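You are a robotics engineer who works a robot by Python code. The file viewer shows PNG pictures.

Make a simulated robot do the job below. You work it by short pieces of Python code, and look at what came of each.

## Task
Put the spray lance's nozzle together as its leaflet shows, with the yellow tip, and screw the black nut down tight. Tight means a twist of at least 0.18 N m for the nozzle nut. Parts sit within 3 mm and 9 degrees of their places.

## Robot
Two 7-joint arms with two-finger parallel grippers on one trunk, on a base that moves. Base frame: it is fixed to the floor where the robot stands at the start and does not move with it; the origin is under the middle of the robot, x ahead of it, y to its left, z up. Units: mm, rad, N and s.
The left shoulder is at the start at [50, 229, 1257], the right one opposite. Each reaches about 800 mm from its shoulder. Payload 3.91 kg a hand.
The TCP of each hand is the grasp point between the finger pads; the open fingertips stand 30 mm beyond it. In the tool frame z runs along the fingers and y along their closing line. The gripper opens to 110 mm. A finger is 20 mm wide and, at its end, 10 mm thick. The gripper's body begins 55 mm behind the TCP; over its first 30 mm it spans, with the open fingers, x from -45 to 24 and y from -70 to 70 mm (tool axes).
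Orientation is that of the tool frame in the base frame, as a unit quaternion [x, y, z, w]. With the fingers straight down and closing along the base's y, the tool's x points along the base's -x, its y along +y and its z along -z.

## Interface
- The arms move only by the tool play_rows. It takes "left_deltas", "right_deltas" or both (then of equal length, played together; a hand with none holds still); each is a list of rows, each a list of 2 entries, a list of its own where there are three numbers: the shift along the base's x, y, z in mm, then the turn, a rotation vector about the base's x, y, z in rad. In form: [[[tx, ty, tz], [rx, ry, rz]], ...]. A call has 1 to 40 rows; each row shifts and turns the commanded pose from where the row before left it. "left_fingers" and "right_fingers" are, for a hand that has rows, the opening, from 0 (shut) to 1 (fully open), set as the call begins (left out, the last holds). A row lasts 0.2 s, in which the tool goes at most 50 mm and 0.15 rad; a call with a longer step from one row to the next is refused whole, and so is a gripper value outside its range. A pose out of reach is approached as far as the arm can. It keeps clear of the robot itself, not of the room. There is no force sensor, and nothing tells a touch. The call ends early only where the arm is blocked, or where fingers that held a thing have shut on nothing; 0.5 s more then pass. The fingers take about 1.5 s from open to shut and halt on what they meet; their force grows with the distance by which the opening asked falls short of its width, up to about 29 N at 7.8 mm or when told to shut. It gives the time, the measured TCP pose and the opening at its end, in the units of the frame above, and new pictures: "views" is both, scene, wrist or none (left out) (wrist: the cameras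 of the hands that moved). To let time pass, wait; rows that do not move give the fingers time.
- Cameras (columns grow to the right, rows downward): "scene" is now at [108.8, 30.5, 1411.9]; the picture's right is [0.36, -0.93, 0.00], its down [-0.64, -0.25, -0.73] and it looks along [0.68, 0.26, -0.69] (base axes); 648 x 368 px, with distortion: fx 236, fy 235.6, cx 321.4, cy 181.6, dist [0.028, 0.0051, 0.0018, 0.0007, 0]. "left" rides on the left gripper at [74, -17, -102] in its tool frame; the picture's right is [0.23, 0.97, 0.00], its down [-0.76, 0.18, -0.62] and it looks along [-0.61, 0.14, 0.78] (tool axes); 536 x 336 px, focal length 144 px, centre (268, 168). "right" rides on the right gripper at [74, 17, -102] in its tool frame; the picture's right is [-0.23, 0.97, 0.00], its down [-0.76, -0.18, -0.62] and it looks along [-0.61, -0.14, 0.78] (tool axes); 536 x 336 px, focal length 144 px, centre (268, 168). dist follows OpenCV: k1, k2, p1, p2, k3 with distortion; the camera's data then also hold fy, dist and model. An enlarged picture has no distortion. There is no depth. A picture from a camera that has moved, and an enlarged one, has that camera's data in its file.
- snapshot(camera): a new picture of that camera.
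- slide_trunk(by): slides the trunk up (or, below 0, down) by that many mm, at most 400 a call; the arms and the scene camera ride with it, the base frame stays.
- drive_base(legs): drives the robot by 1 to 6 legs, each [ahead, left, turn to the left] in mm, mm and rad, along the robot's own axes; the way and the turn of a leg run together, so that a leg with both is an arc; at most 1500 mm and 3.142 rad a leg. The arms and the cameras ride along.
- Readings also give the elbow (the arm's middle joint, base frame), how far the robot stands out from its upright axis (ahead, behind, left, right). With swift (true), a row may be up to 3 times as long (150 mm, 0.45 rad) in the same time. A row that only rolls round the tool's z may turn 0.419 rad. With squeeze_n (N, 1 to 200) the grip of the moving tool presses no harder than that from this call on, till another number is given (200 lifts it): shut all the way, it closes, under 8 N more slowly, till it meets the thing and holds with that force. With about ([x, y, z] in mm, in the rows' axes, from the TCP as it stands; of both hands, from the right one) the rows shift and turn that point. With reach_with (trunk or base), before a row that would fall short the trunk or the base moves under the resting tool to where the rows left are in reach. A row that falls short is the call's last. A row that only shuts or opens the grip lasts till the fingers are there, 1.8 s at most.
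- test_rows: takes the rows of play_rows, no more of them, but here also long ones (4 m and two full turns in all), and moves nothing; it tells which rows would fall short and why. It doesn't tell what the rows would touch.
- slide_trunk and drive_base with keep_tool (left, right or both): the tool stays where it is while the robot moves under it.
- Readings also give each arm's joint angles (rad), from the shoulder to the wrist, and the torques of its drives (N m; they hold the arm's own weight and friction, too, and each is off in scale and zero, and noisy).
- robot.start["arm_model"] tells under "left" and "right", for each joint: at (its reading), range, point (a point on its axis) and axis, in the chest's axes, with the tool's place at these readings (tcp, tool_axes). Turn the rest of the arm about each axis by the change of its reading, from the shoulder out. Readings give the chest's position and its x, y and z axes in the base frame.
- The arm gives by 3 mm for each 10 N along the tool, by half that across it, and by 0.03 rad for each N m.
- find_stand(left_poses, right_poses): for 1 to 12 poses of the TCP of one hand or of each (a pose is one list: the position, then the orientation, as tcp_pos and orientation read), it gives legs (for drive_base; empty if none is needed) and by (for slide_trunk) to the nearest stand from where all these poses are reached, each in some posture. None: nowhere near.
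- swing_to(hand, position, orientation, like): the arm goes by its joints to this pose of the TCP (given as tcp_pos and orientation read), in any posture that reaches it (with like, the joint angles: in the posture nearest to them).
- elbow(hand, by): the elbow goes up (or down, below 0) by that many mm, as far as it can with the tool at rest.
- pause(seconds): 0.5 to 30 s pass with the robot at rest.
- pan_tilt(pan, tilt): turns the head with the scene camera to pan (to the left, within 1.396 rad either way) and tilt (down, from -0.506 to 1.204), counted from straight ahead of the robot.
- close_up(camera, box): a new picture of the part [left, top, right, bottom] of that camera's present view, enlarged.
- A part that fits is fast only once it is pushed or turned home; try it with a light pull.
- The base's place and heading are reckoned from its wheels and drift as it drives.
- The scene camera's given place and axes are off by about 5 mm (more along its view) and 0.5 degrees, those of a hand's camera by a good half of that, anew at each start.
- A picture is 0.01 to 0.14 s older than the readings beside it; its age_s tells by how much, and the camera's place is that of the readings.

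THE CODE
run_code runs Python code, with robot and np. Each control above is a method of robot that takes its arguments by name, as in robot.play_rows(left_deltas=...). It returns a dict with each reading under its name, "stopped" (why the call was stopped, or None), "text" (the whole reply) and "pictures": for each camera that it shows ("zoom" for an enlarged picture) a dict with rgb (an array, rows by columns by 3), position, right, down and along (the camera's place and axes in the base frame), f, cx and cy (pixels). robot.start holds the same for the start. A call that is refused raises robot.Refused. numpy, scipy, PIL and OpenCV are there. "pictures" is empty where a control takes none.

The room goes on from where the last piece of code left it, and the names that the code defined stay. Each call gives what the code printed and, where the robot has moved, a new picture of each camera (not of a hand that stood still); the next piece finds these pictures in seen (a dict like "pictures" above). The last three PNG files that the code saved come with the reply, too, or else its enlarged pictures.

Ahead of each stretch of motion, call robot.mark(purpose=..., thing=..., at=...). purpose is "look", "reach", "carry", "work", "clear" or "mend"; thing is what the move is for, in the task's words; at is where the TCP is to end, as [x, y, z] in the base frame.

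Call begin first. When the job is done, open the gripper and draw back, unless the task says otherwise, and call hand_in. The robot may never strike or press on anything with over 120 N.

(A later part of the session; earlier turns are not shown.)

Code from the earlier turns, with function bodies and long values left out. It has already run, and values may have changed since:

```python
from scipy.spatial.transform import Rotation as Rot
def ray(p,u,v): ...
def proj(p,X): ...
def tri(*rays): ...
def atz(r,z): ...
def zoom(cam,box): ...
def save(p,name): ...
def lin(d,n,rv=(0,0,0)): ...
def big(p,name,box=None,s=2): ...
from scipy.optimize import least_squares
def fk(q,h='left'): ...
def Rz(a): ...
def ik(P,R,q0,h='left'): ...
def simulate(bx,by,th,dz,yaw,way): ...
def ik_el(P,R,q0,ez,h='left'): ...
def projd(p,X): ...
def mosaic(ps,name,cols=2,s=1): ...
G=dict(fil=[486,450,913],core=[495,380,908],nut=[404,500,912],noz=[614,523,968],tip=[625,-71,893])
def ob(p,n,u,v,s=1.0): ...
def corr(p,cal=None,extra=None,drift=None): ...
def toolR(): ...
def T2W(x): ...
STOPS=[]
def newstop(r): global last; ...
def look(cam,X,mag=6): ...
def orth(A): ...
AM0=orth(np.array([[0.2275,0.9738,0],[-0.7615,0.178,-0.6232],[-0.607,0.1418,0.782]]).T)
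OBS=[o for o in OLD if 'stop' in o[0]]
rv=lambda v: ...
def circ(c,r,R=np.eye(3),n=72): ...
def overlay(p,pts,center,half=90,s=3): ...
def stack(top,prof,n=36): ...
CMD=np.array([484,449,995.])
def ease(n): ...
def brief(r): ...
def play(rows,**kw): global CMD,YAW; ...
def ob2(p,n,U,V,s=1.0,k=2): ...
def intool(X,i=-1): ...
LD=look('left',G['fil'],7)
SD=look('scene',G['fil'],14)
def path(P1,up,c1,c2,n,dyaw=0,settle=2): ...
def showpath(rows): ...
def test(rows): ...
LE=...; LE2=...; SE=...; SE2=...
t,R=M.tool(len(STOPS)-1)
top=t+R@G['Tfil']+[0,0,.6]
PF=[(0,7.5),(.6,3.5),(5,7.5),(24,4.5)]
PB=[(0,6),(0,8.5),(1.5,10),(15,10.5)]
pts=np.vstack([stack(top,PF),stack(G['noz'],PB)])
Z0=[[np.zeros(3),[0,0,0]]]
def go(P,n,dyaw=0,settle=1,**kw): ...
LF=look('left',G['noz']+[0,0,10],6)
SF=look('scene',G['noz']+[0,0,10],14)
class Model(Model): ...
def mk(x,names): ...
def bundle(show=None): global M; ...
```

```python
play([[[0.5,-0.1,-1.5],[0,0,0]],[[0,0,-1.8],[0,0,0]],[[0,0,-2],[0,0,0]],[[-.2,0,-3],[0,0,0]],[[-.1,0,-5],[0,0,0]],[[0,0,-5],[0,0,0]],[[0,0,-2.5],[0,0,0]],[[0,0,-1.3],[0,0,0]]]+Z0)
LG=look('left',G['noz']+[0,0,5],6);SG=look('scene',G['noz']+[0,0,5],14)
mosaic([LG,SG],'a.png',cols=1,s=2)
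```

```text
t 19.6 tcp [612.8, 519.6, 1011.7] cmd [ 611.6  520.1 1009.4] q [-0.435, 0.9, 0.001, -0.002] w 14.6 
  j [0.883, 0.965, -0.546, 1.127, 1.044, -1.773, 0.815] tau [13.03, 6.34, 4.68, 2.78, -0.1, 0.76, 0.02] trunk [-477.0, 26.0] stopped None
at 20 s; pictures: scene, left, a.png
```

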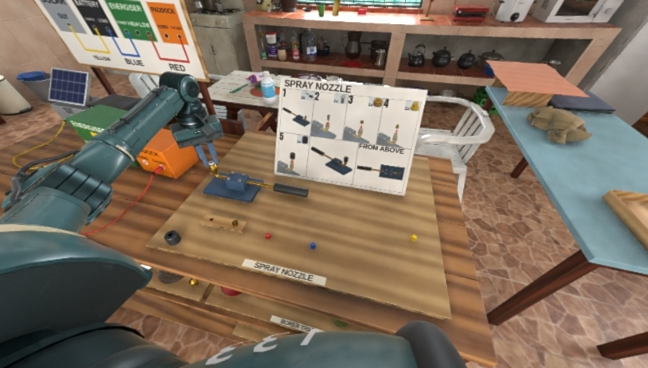

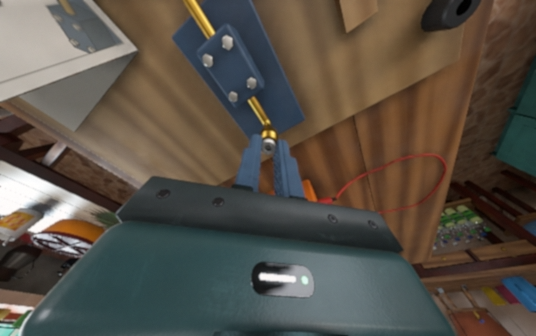

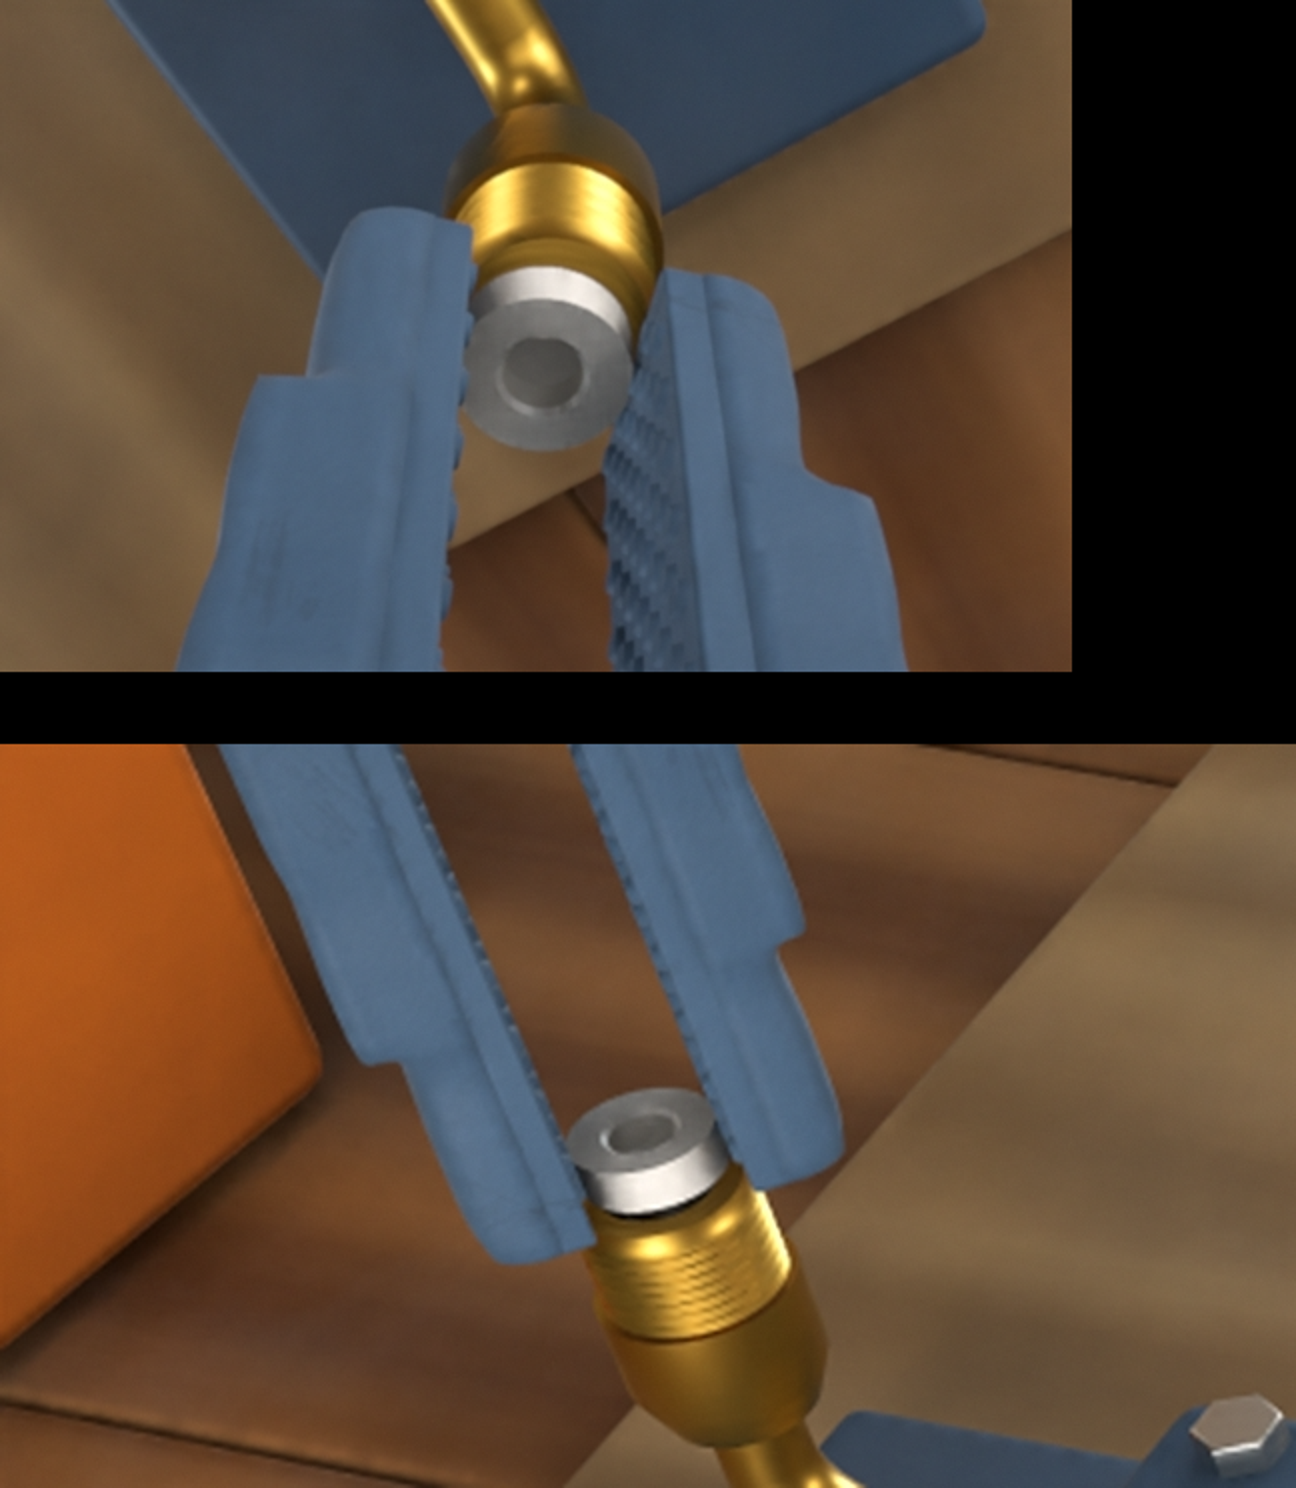

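```python
play([[[-.6,0,-.4],[0,0,0]]]+Z0)
LG=look('left',G['noz']+[0,0,5],6);SG=look('scene',G['noz']+[0,0,5],14)
mosaic([overlay(LG,[],G['noz'],110,2.5),overlay(SG,[],G['noz'],110,2.5)],'a.png')
```

```text
t 20.1 tcp [611.2, 520.3, 1009.5] cmd [ 611.   520.1 1009. ] q [-0.435, 0.9, 0.0, -0.002] w 14.6 
  j [0.878, 0.969, -0.543, 1.133, 1.045, -1.77, 0.819] tau [12.67, 7.92, 4.9, 3.01, 0.05, 0.24, 0.08] trunk [-477.0, 26.0] stopped None
at 20 s; pictures: scene, a.png
```

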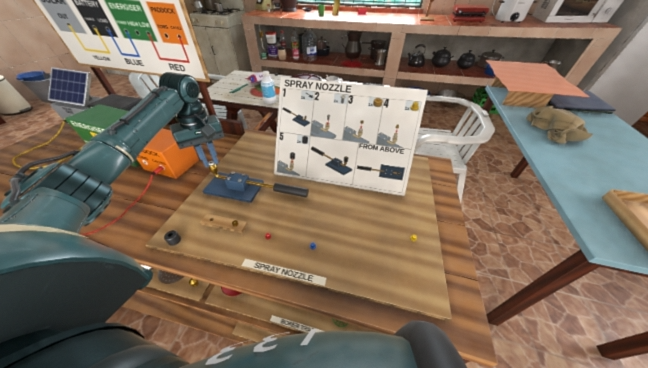

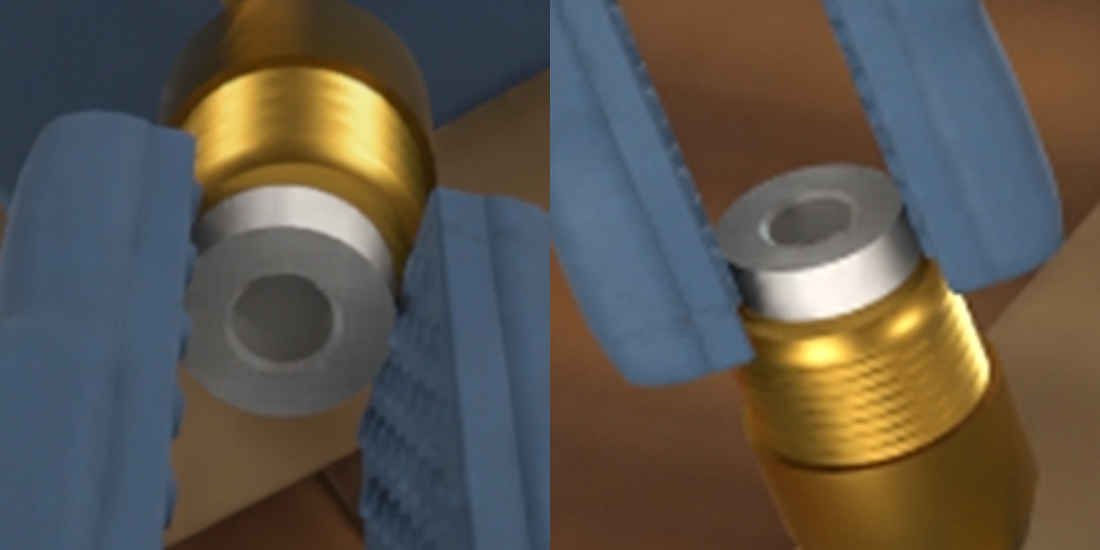

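```python
robot.mark(purpose="clear",thing="strainer",at=[611,520,1025])
play(Z0,left_fingers=0.28)
LH=look('left',G['noz']+[0,0,5],6);SH=look('scene',G['noz']+[0,0,5],14)
PF=[(0,7.5),(.6,3.5),(5,7.5)]
pts=stack(G['noz']+[0,0,5],PF+[(20,10)])
mosaic([overlay(LH,pts,G['noz'],110,3),overlay(SH,pts,G['noz'],110,3)],'a.png')
```

```text
t 20.9 tcp [611.5, 520.6, 1009.6] cmd [ 611.   520.1 1009. ] q [-0.435, 0.9, 0.0, -0.002] w 30.5 
  j [0.878, 0.967, -0.543, 1.131, 1.044, -1.77, 0.817] tau [12.54, 8.15, 4.56, 2.76, 0.01, -0.03, 0.04] trunk [-477.0, 26.0] stopped None
at 21 s; pictures: scene, left, a.png
```

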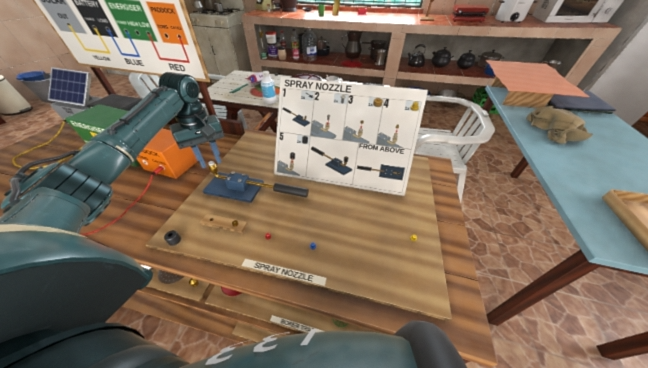

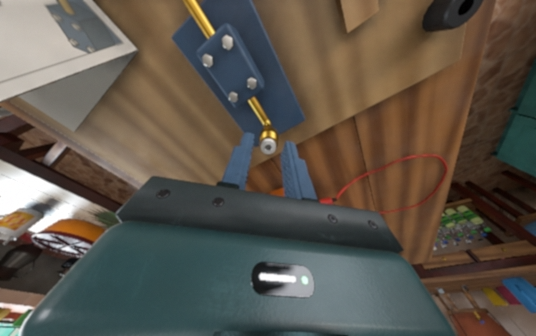

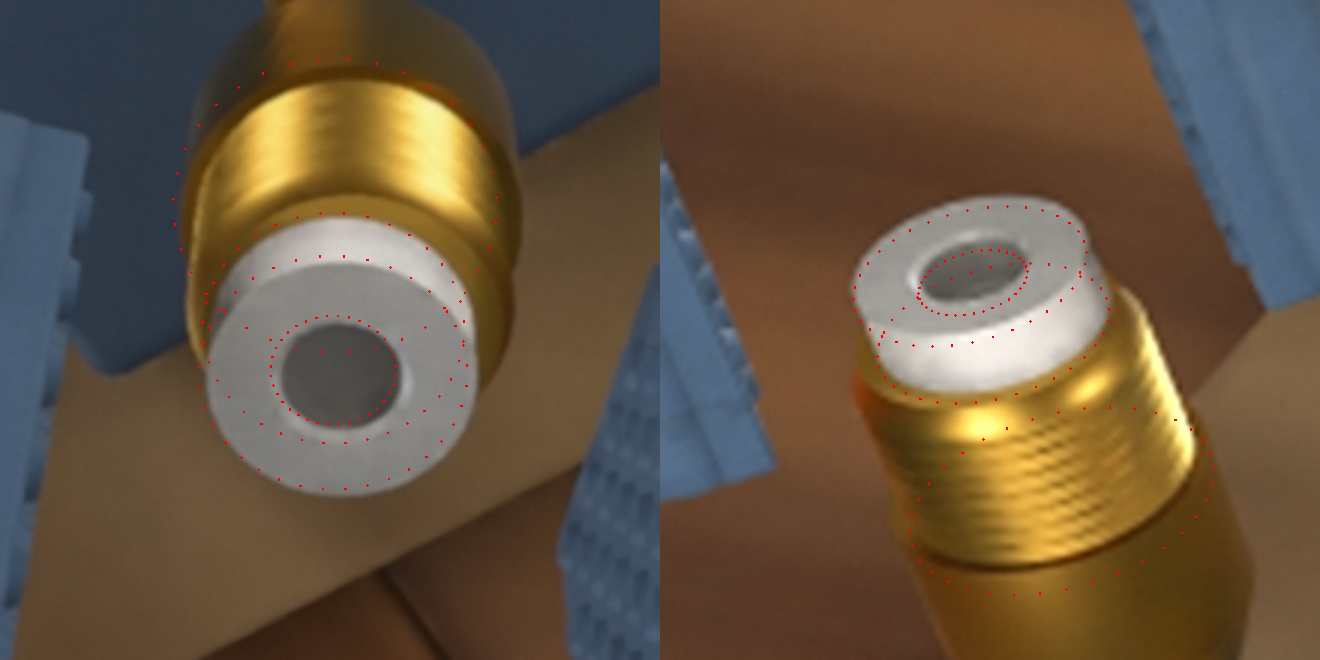

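```python
rows=path([493.9,377.2,939],[10],[-30,-35,40],[0,0,100],9,settle=0)+[[[0,0,-3],[0,0,0]],[[0,0,-1.5],[0,0,0]]]+Z0*2
showpath(rows);t_=test(rows);print(t_)
if t_.startswith('every'):
    robot.mark(purpose="reach",thing="brass swirl core",at=[493.9,377.2,934.5])
    play(rows)
    LI=look('left',G['core'],7);SI=look('scene',G['core'],14);SI2=look('scene',G['noz'],14)
    mosaic([LI,SI],'a.png',cols=1,s=2);big(SI2,'b.png')
```

```text
[[611.0, 520.0, 1019.0], [600.0, 508.0, 1029.0], [584.0, 487.0, 1037.0], [562.0, 461.0, 1038.0], [540.0, 434.0, 1031.0], [519.0, 408.0, 1015.0], [504.0, 390.0, 991.0], [496.0, 380.0, 967.0], [494.0, 378.0, 948.0], [494.0, 377.0, 939.0], [494.0, 377.0, 936.0], [494.0, 377.0, 934.0], [494.0, 377.0, 934.0], [494.0, 377.0, 934.0]]
every row is in reach
t 23.8 tcp [492.6, 377.8, 935.6] cmd [493.9 377.2 934.5] q [-0.435, 0.9, 0.0, -0.001] w 30.5 
  j [0.354, 1.187, -0.557, 1.916, 1.173, -1.536, 1.429] tau [8.83, 8.45, 5.46, 2.03, -0.01, -0.03, 0.04] trunk [-477.0, 26.0] stopped None
at 24 s; pictures: scene, left, a.png, b.png
```

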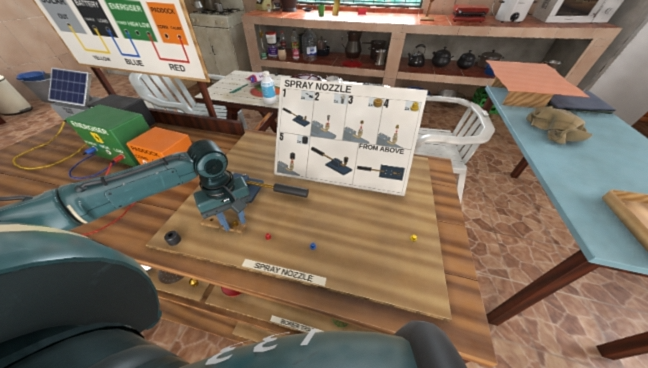

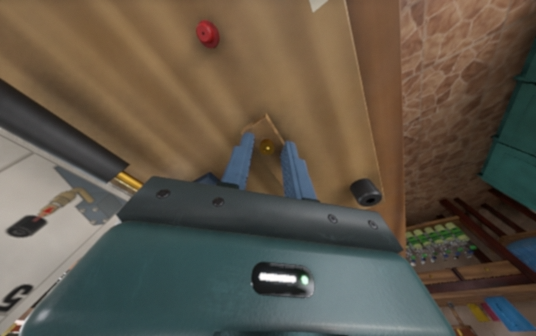

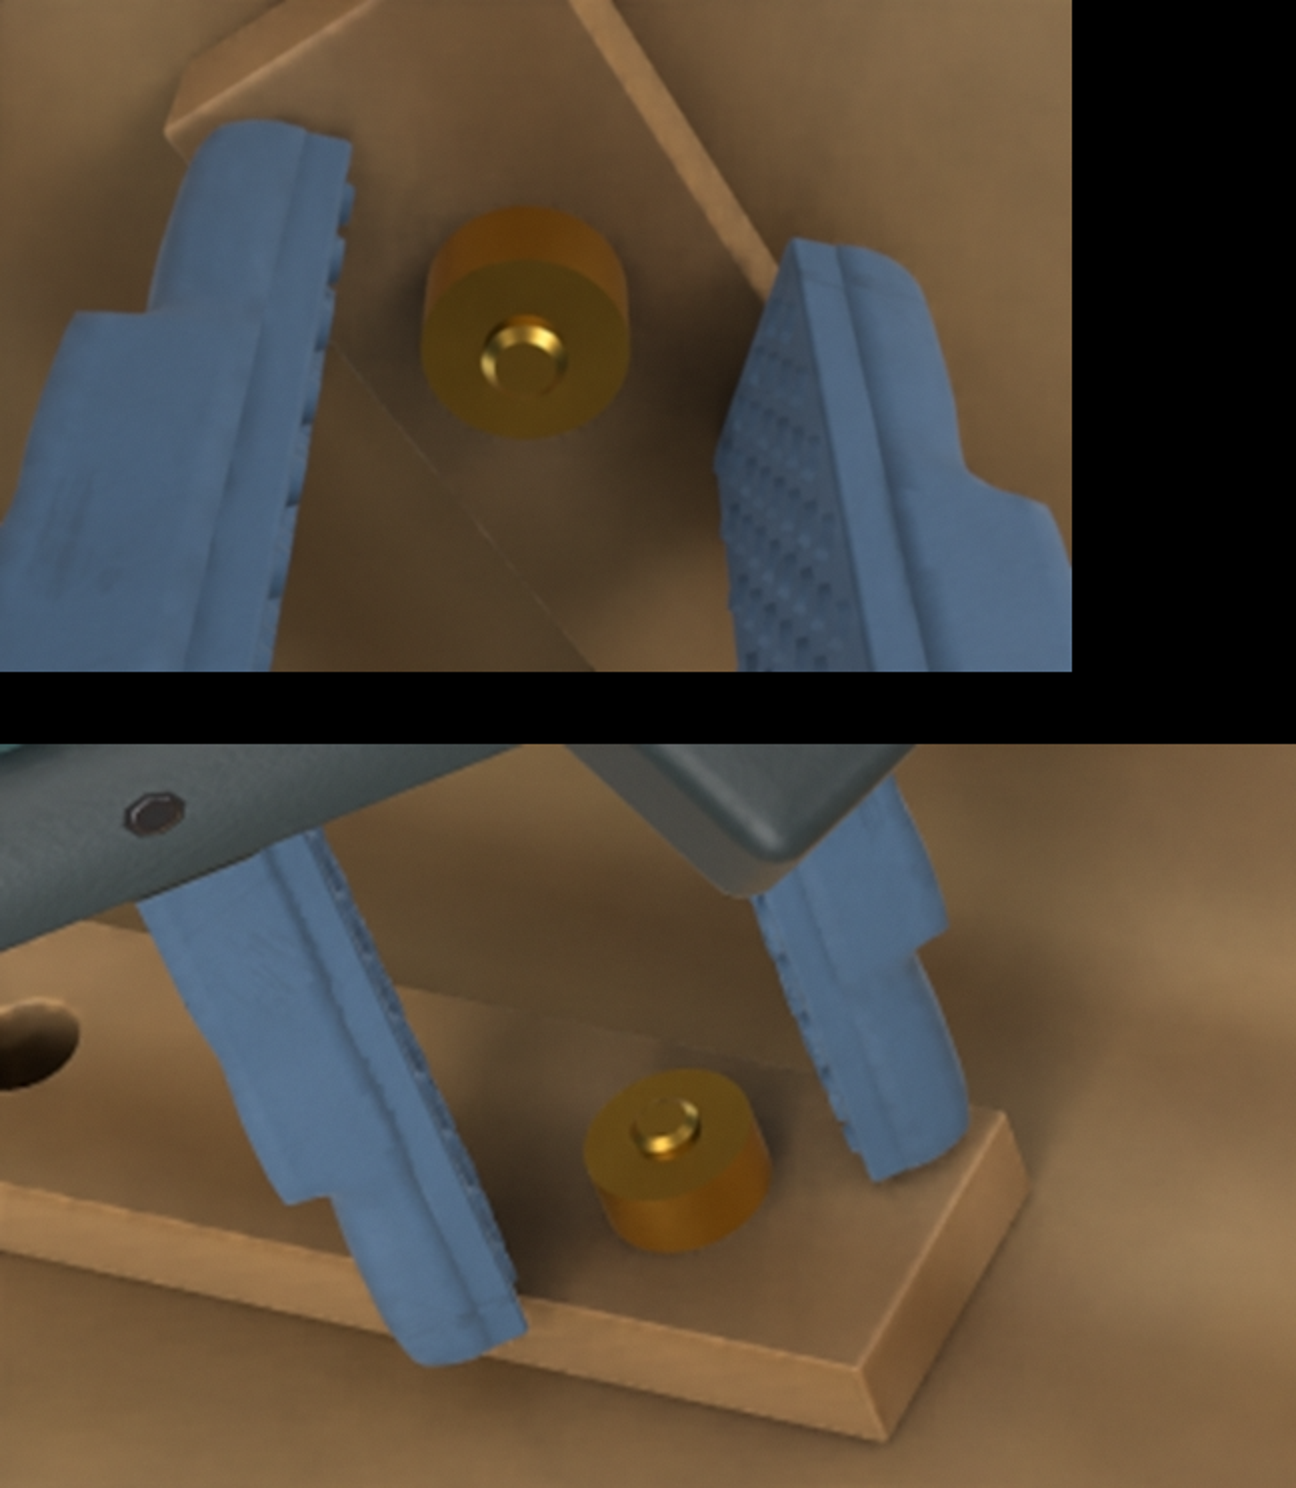

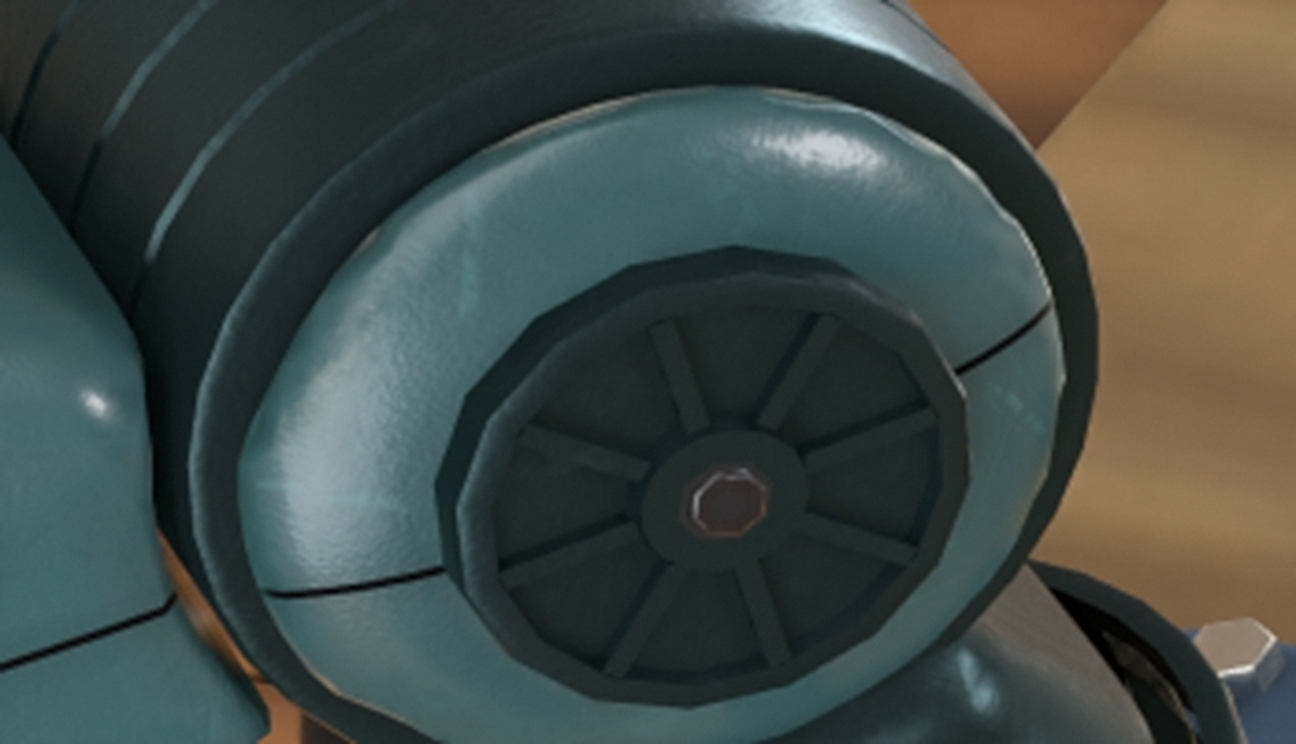

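```python
ob2(LI,'core',524.5,366);ob2(SI,'core',664,1119-744);ob2(LI,'F+-',352,142);ob2(LI,'F++',794,238);ob2(SI,'F+-',874,1183-744,1.5);ob2(SI,'F++',527,1329-744,1.5)
bundle(['core','noz']);e=intool(G['core']);print(e)
PC=[(0,2.),(2.3,3),(2.3,7.5),(10.3,7.5)]
mosaic([overlay(p,stack(G['core'],PC),G['core']-[0,0,4],90,3) for p in (LI,SI)],'b.png')
if abs(e[0])<2.5 and abs(e[1])<1.8 and 20<e[2]<23.5:
    play(Z0,left_fingers=0,squeeze_n=10)
    LJ=look('left',G['core'],7);SJ=look('scene',G['core'],14)
    mosaic([LJ,SJ],'a.png')
```

```text
core [493.89 377.21 913.57] [0.26 0.27 0.55]
noz [611.26 519.65 979.31] [0.31 0.36 0.54]
cal [ -4.7    2.79  10.76  -4.59   5.83 -10.91  -0.07   0.89   0.89   6.66
  -4.27   3.37   9.79   0.93  29.82]
tool [492.57 377.68 935.48] [-0.003  0.    -1.   ] rms 0.47 []
[-0.481 -1.376 21.912]
t 25.6 tcp [492.9, 377.6, 935.6] cmd [493.9 377.2 934.5] q [-0.435, 0.9, 0.0, -0.001] w 14.3 
  j [0.354, 1.185, -0.557, 1.916, 1.173, -1.536, 1.429] tau [9.01, 8.73, 5.5, 2.02, 0.0, -0.11, 0.04] trunk [-477.0, 26.0] stopped None
at 26 s; pictures: scene, left, b.png, a.png
```

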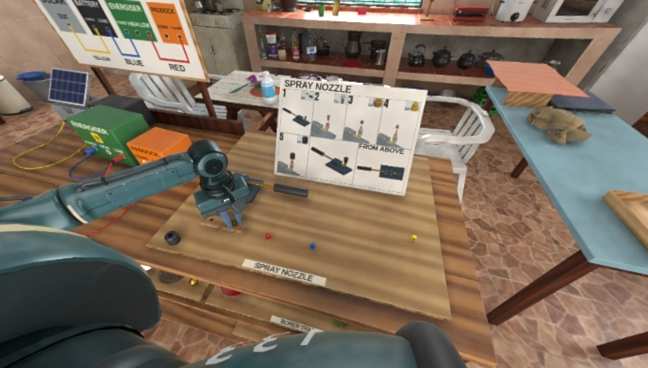

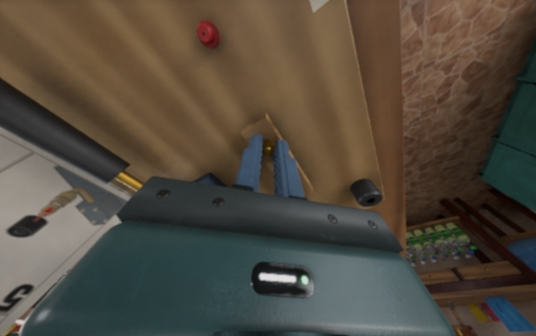

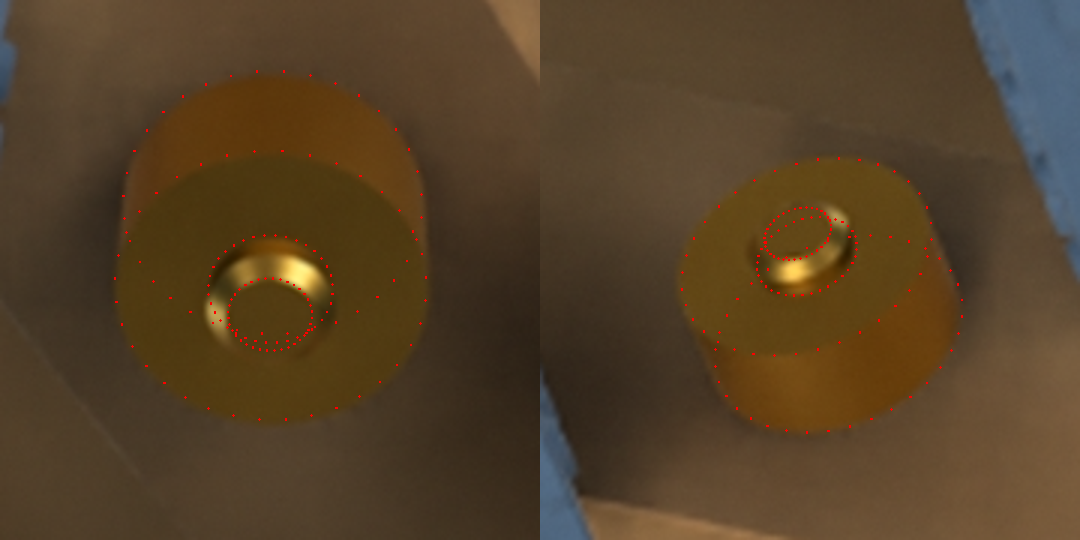

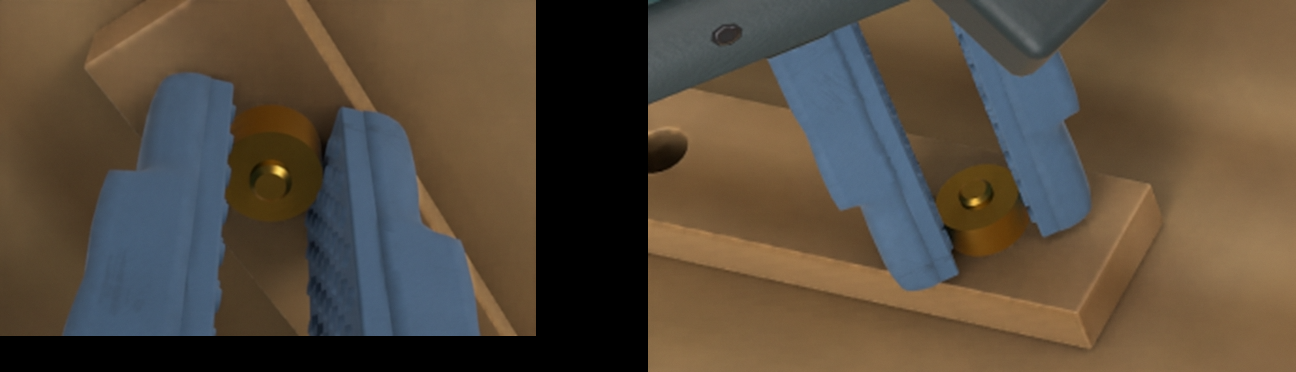

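```python
rows=path([611.0,519.3,1037],[4,10],[0,0,85],[-65,-75,25],10);showpath(rows);t_=test(rows);print(t_)
if t_.startswith('every'):
    robot.mark(purpose="carry",thing="brass swirl core",at=[611,519.3,1016.5])
    play(rows)
    LK=look('left',G['noz']+[0,0,20],8);SK=look('scene',G['noz']+[0,0,15],14);SK2=look('scene',G['b1'],12);LK2=look('left',G['b1'],5)
    mosaic([LK,SK],'a.png',cols=1,s=2);mosaic([LK2,SK2],'b.png')
```

```text
[[494.0, 377.0, 938.0], [494.0, 377.0, 948.0], [495.0, 378.0, 965.0], [499.0, 383.0, 988.0], [508.0, 395.0, 1012.0], [524.0, 415.0, 1031.0], [543.0, 439.0, 1042.0], [563.0, 463.0, 1046.0], [581.0, 484.0, 1045.0], [596.0, 501.0, 1042.0], [606.0, 513.0, 1039.0], [611.0, 519.0, 1037.0], [611.0, 519.0, 1037.0], [611.0, 519.0, 1037.0]]
every row is in reach
t 28.5 tcp [611.0, 519.6, 1038.2] cmd [ 611.   519.3 1037. ] q [-0.435, 0.9, 0.0, -0.002] w 14.3 
  j [0.944, 0.993, -0.581, 1.15, 1.079, -1.815, 0.833] tau [12.49, 7.62, 5.04, 2.83, 0.0, 0.06, 0.1] trunk [-477.0, 26.0] stopped None
at 29 s; pictures: scene, left, a.png, b.png
```

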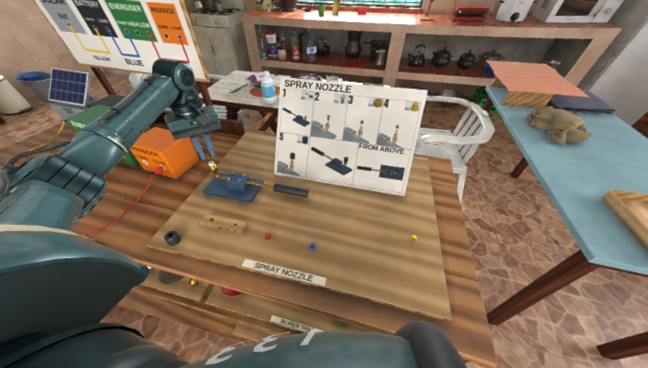

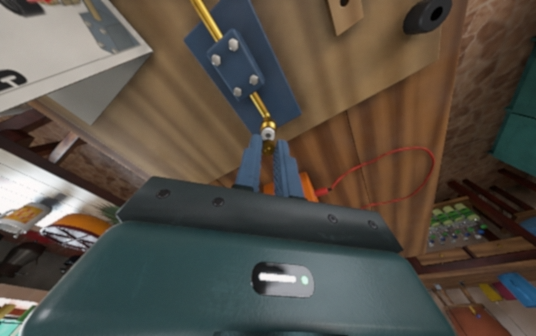

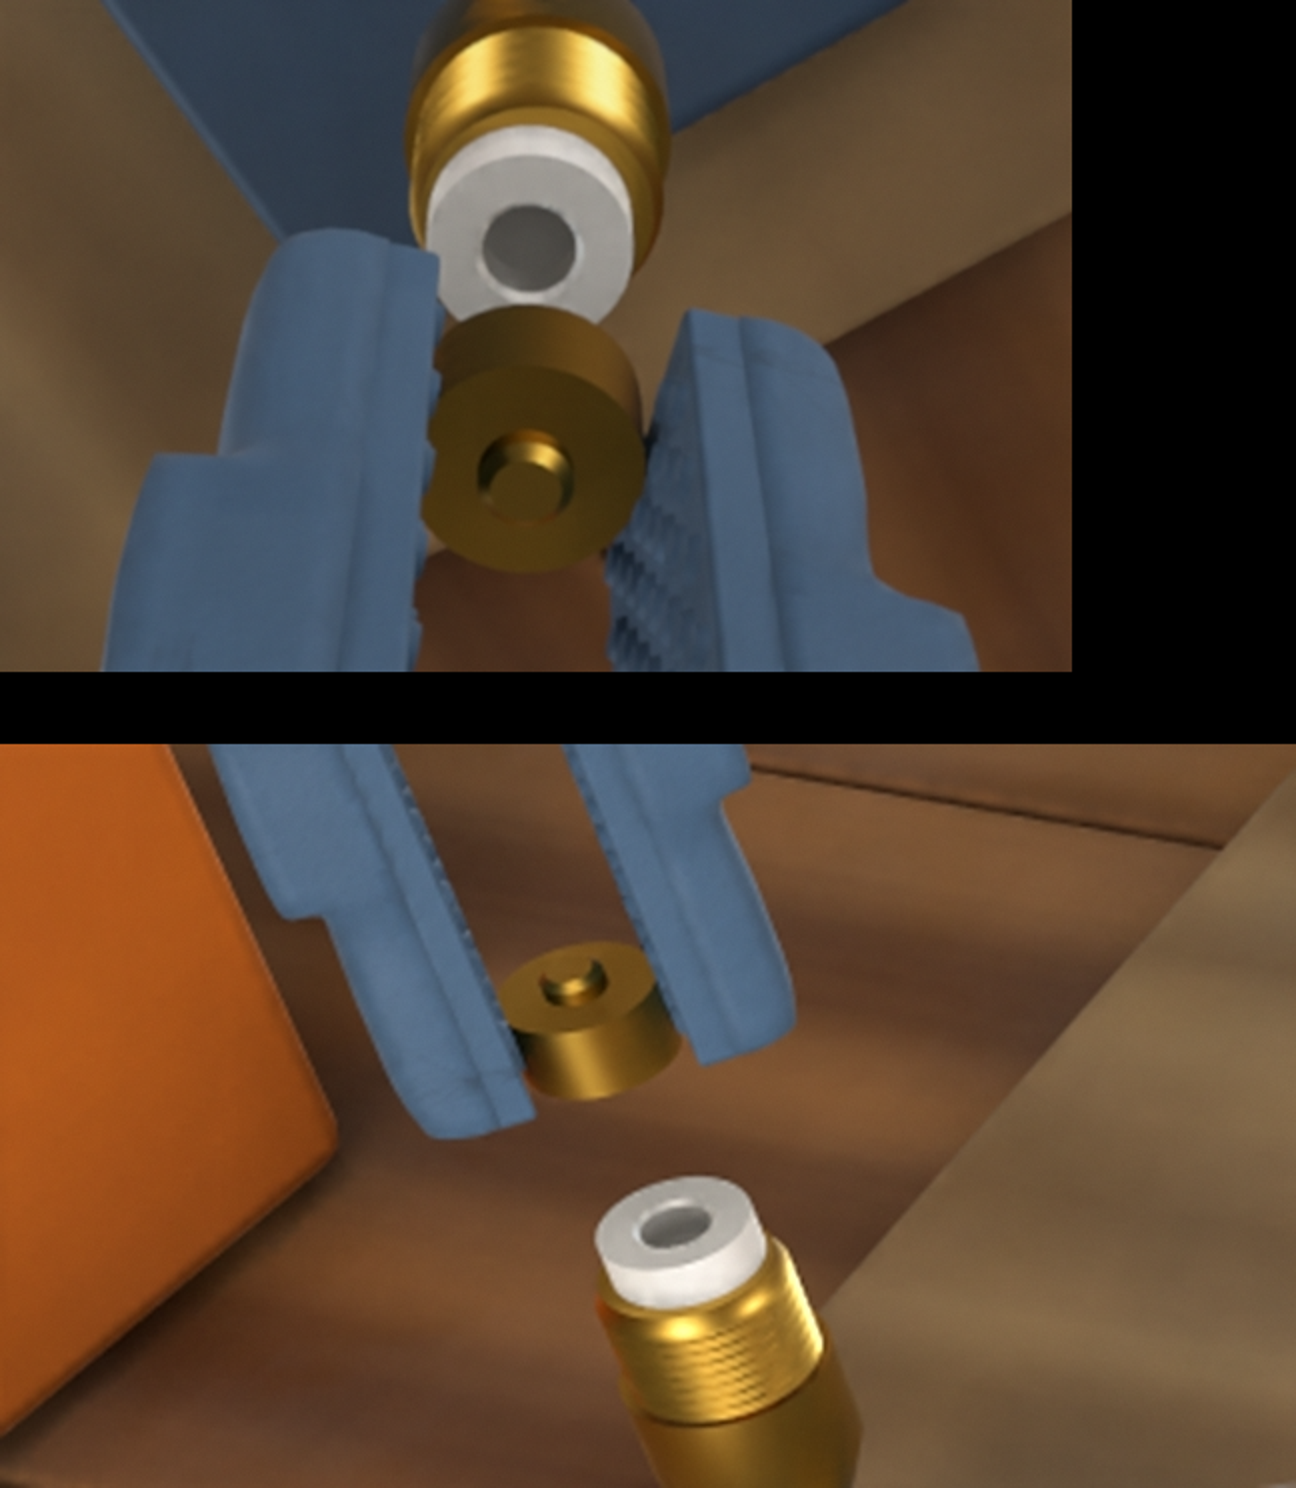

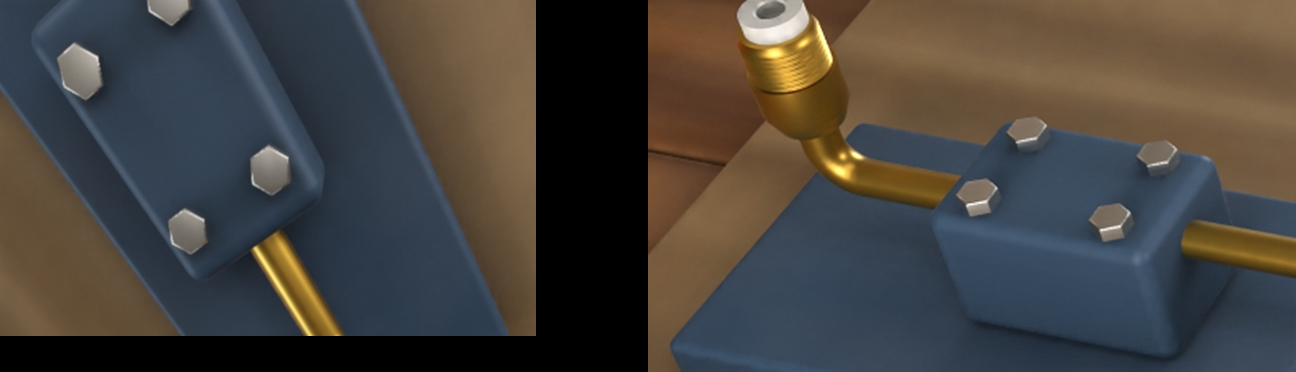

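```python
G['fil2']=G['noz']+[0,0,4.4];G['Tcore']=np.array([-.5,0,21.9])
ob2(LK,'fil2',529,247.5);ob2(SK,'fil2',675,1226-744);ob2(LK,'Tcore',525,489);ob2(SK,'Tcore',571,971-744,1.5);ob(LJ,'Tcore',269,186);ob(SJ,'Tcore',974-648,189,1.5)
ob2(LK,'F+-',440,255);ob2(LK,'F++',690,309);ob2(SK,'F+-',702,1066-744,1.5);ob2(SK,'F++',536,1117-744,1.5)
ob(LK2,'b1',270,170);ob(LK2,'b2',187.5,232);ob(LK2,'b4',80,71);ob(SK2,'b1',977-648,191.5);ob(SK2,'b2',1027-648,128.5);ob(SK2,'b4',1157-648,152.5)
bundle(['fil2','noz','Tcore']);print(intool(G['fil2'])-G['Tcore'])
t,R=M.tool(len(STOPS)-1);top=t+R@G['Tcore'];print(top)
pts=np.vstack([stack(top,PC),stack(G['fil2']+[0,0,.6],PF)])
mosaic([overlay(LK,pts,G['noz']+[0,0,20],132,2.5),overlay(SK,pts,G['noz']+[0,0,18],110,3)],'a.png')
```

```text
Tcore [-0.8  -0.16 22.03] [0.45 0.13 0.72]
fil2 [611.41 519.59 984.21] [0.32 0.39 0.62]
noz [611.08 519.52 979.44] [0.29 0.34 0.52]
cal [ -4.53   2.83  10.52  -4.51   5.77 -10.66  -0.06   0.9    0.91   6.85
  -4.41   3.28   9.78   0.9   29.82]
tool [ 611.32  519.75 1038.1 ] [-0.002 -0.001 -1.   ] rms 0.45 []
[ 0.797 -0.066 31.859]
[ 611.903  520.268 1016.071]
at 29 s; pictures: a.png
```

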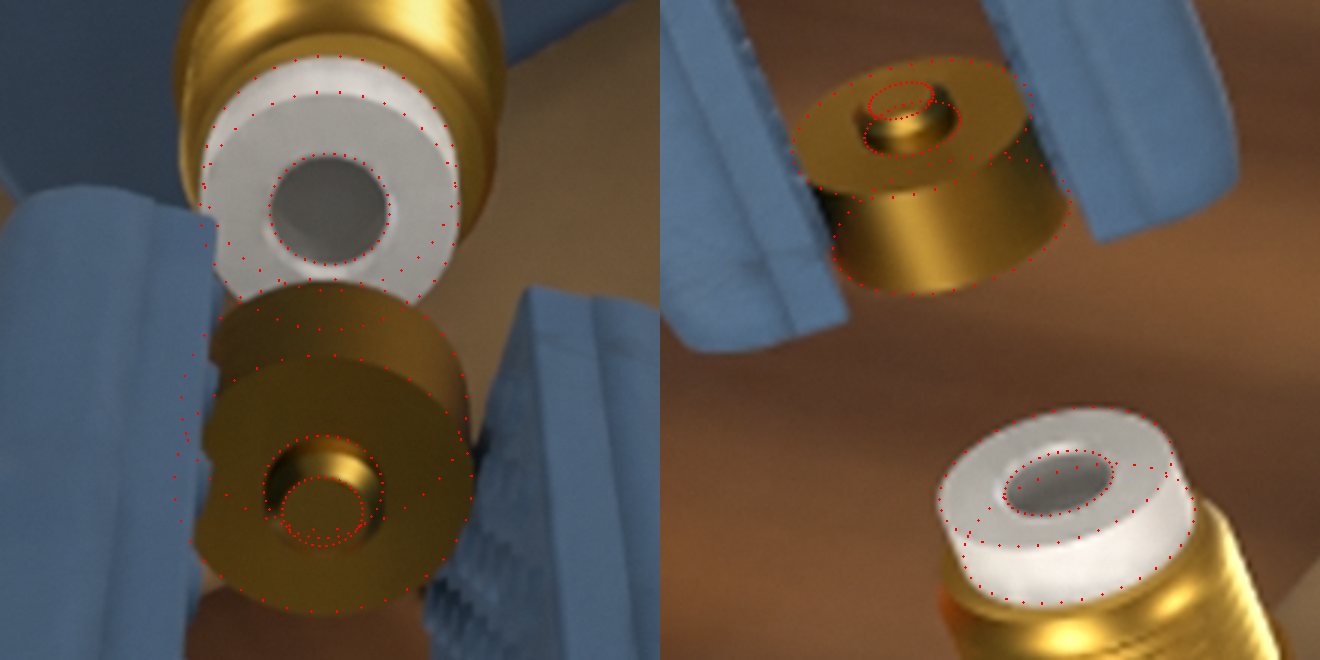

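```python
go([610.85,519.05,1022.0],3,settle=2)
def chk(name,heldprof,target,tprof,dz=8):
    Lx=look('left',target+[0,0,dz],8);Sx=look('scene',target+[0,0,dz],14)
    t,R=M.tool(len(STOPS)-1);top=t+R@G[name];print('held top',top,'target',target)
    pts=np.vstack([stack(top,heldprof),stack(target,tprof)])
    mosaic([overlay(Lx,pts,target+[0,0,dz],132,2.5),overlay(Sx,pts,target+[0,0,dz],110,3)],'a.png');return Lx,Sx
LL,SL=chk('Tcore',PC,G['fil2']+[0,0,.6],PF)
```

```text
t 29.6 tcp [610.7, 520.8, 1023.3] cmd [ 610.85  519.05 1022.  ] q [-0.436, 0.9, 0.001, -0.001] w 14.3 
  j [0.909, 0.991, -0.579, 1.147, 1.079, -1.78, 0.833] tau [12.98, 7.07, 4.62, 2.72, 0.0, -0.09, 0.04] trunk [-477.0, 26.0] stopped None
held top [ 611.266  521.341 1001.271] target [611.409 519.586 984.813]
at 30 s; pictures: scene, left, a.png
```

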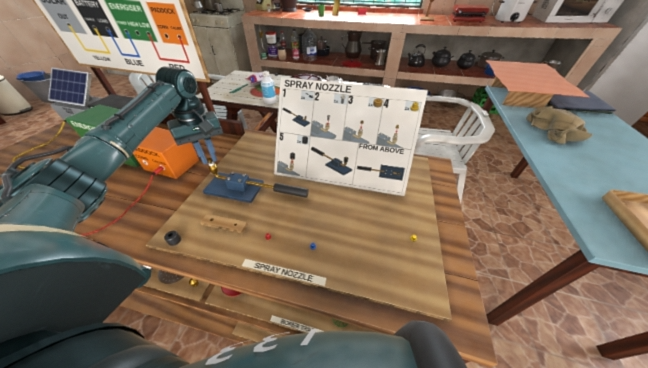

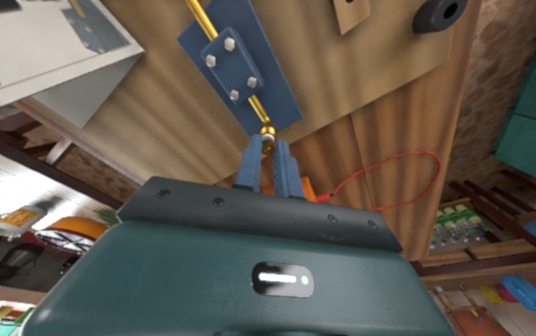

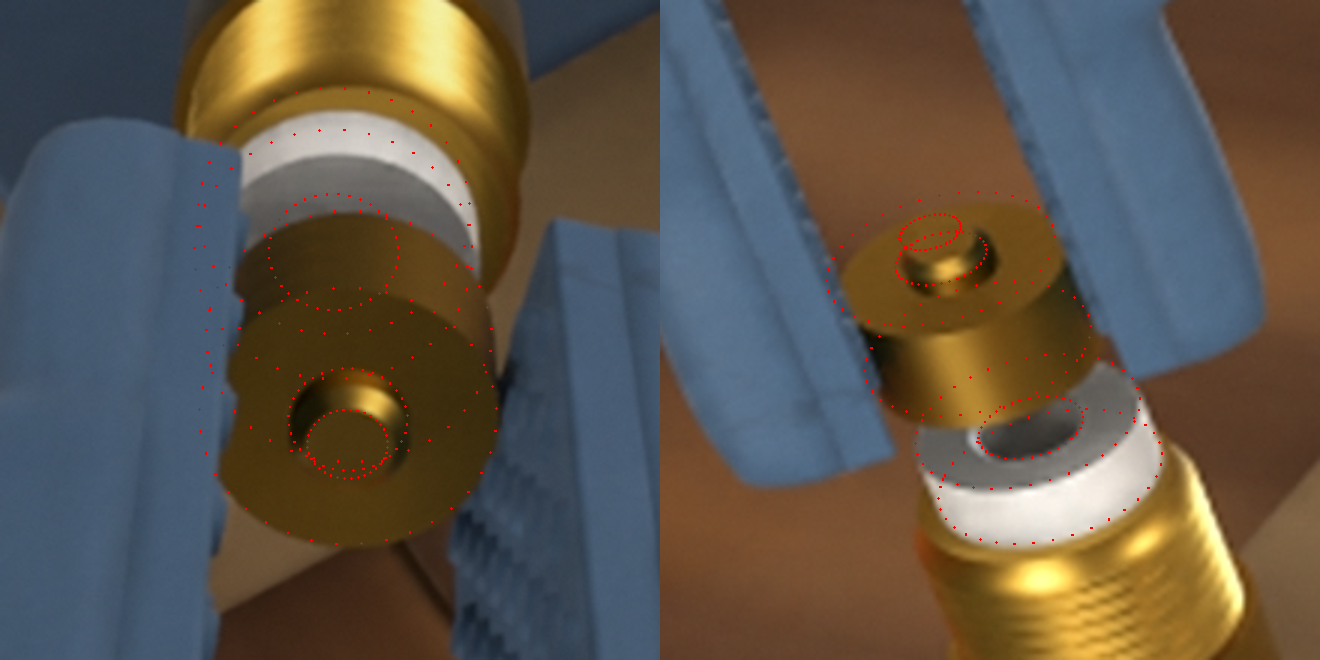

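```python
def obd(p,n,du,dv,s=1.0):
    u,v=proj(M.cam(p),M.pt(n,p['stop']));ob(p,n,u+du,v+dv,s)
obd(LL,'fil2',7/2.5,24/2.5);obd(SL,'fil2',-.3,.7);obd(SL,'Tcore',8/3,10/3);obd(LL,'Tcore',0,0)
bundle(['fil2','Tcore']);t,R=M.tool(len(STOPS)-1);print('needed shift',G['fil2']-(t+R@G['Tcore']))
```

```text
Tcore [-0.79 -0.14 22.  ] [0.38 0.11 0.63]
fil2 [611.55 520.06 984.13] [0.27 0.34 0.57]
cal [ -4.46   2.3   10.51  -4.05   5.61 -10.01   0.01   0.84   0.89   6.68
  -4.79   2.76   9.79   0.91  29.82]
tool [ 610.61  520.1  1022.99] [-0.002  0.    -1.   ] rms 0.46 []
needed shift [  0.394  -0.575 -16.853]
at 30 s; pictures: none, as the robot has not moved
```

```python
play([[[.15,.15,-1],[0,0,0]],[[0,0,-1.3],[0,0,0]],[[0,0,-1.8],[0,0,0]],[[0,0,-1.7],[0,0,0]]]+Z0*2)
LM,SM=chk('Tcore',PC,G['fil2']+[0,0,.6],PF)
```

```text
t 30.9 tcp [611.1, 518.5, 1015.3] cmd [ 611.   519.2 1016.2] q [-0.435, 0.9, 0.0, -0.001] w 14.3 
  j [0.899, 0.986, -0.581, 1.145, 1.077, -1.77, 0.834] tau [12.89, 7.25, 4.65, 2.49, 0.01, 0.02, 0.03] trunk [-477.0, 26.0] stopped None
held top [611.659 519.022 993.298] target [611.55  520.061 984.733]
at 31 s; pictures: scene, left, a.png
```

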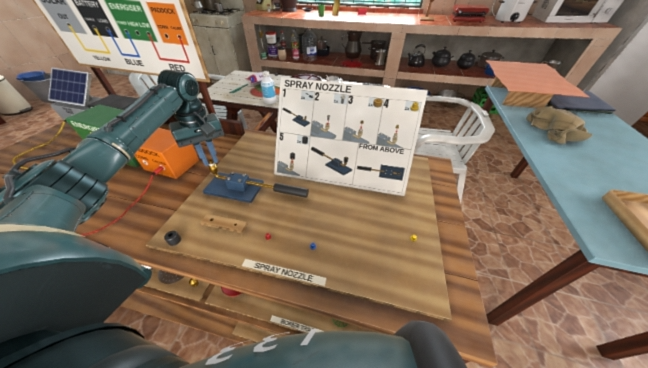

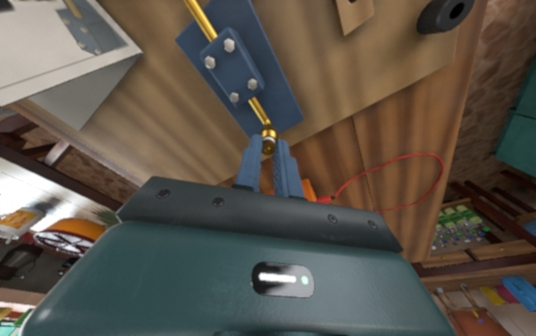

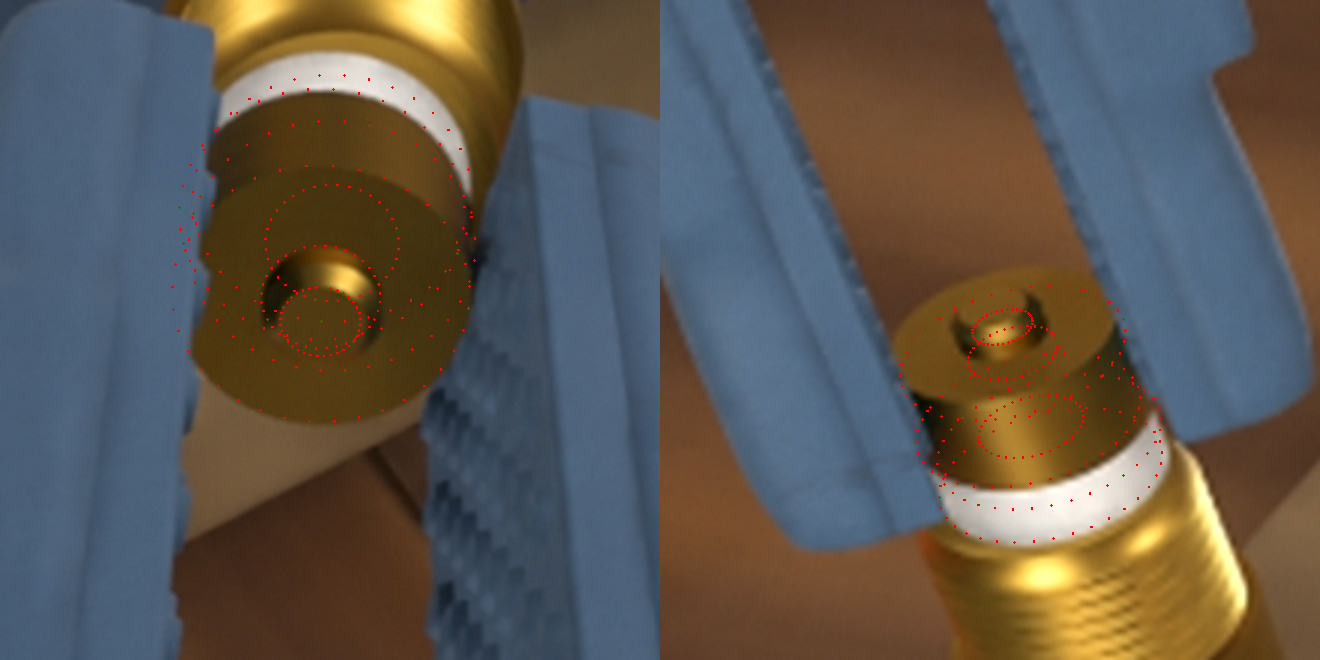

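```python
robot.mark(purpose="clear",thing="brass swirl core",at=[611,519.2,1030])
play(Z0,left_fingers=0.28)
G['core2']=G['fil2']+[0,0,10.9]
LN=look('left',G['core2'],8);SN=look('scene',G['core2'],14);mosaic([LN,SN],'a.png',cols=1,s=2)
rows=path([621.5,-72,945],[12],[-110,-130,70],[-40,60,150],18,dyaw=-1.15,settle=1);showpath(rows);print(max(np.linalg.norm(a) for a,b in rows));print(test(rows+[[[0,0,-20],[0,0,0]]]))
S0=robot.snapshot(camera='scene')['pictures']['scene'];print('leaflet foot',atz(ray(S0,275,175),882),atz(ray(S0,405,196),882))
```

```text
t 31.5 tcp [611.1, 518.2, 1016.1] cmd [ 611.   519.2 1016.2] q [-0.435, 0.9, 0.0, -0.001] w 31.2 
  j [0.902, 0.983, -0.581, 1.143, 1.073, -1.77, 0.834] tau [12.57, 7.47, 4.88, 2.91, 0.01, -0.1, 0.08] trunk [-477.0, 26.0] stopped None
[[611.0, 519.0, 1028.0], [597.0, 500.0, 1037.0], [584.0, 474.0, 1046.0], [573.0, 442.0, 1055.0], [564.0, 404.0, 1062.0], [559.0, 362.0, 1068.0], [556.0, 316.0, 1071.0], [556.0, 269.0, 1072.0], [558.0, 221.0, 1071.0], [562.0, 173.0, 1067.0], [568.0, 127.0, 1060.0], [576.0, 84.0, 1050.0], [584.0, 44.0, 1038.0], [592.0, 9.0, 1023.0], [600.0, -20.0, 1006.0], [608.0, -42.0, 988.0], [614.0, -58.0, 970.0], [619.0, -67.0, 955.0], [622.0, -72.0, 945.0], [622.0, -72.0, 945.0]]
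48.101939902870974
every row is in reach
leaflet foot [722.9   388.621 882.   ] [779.461 -30.933 882.   ]
at 32 s; pictures: scene, left, a.png
```

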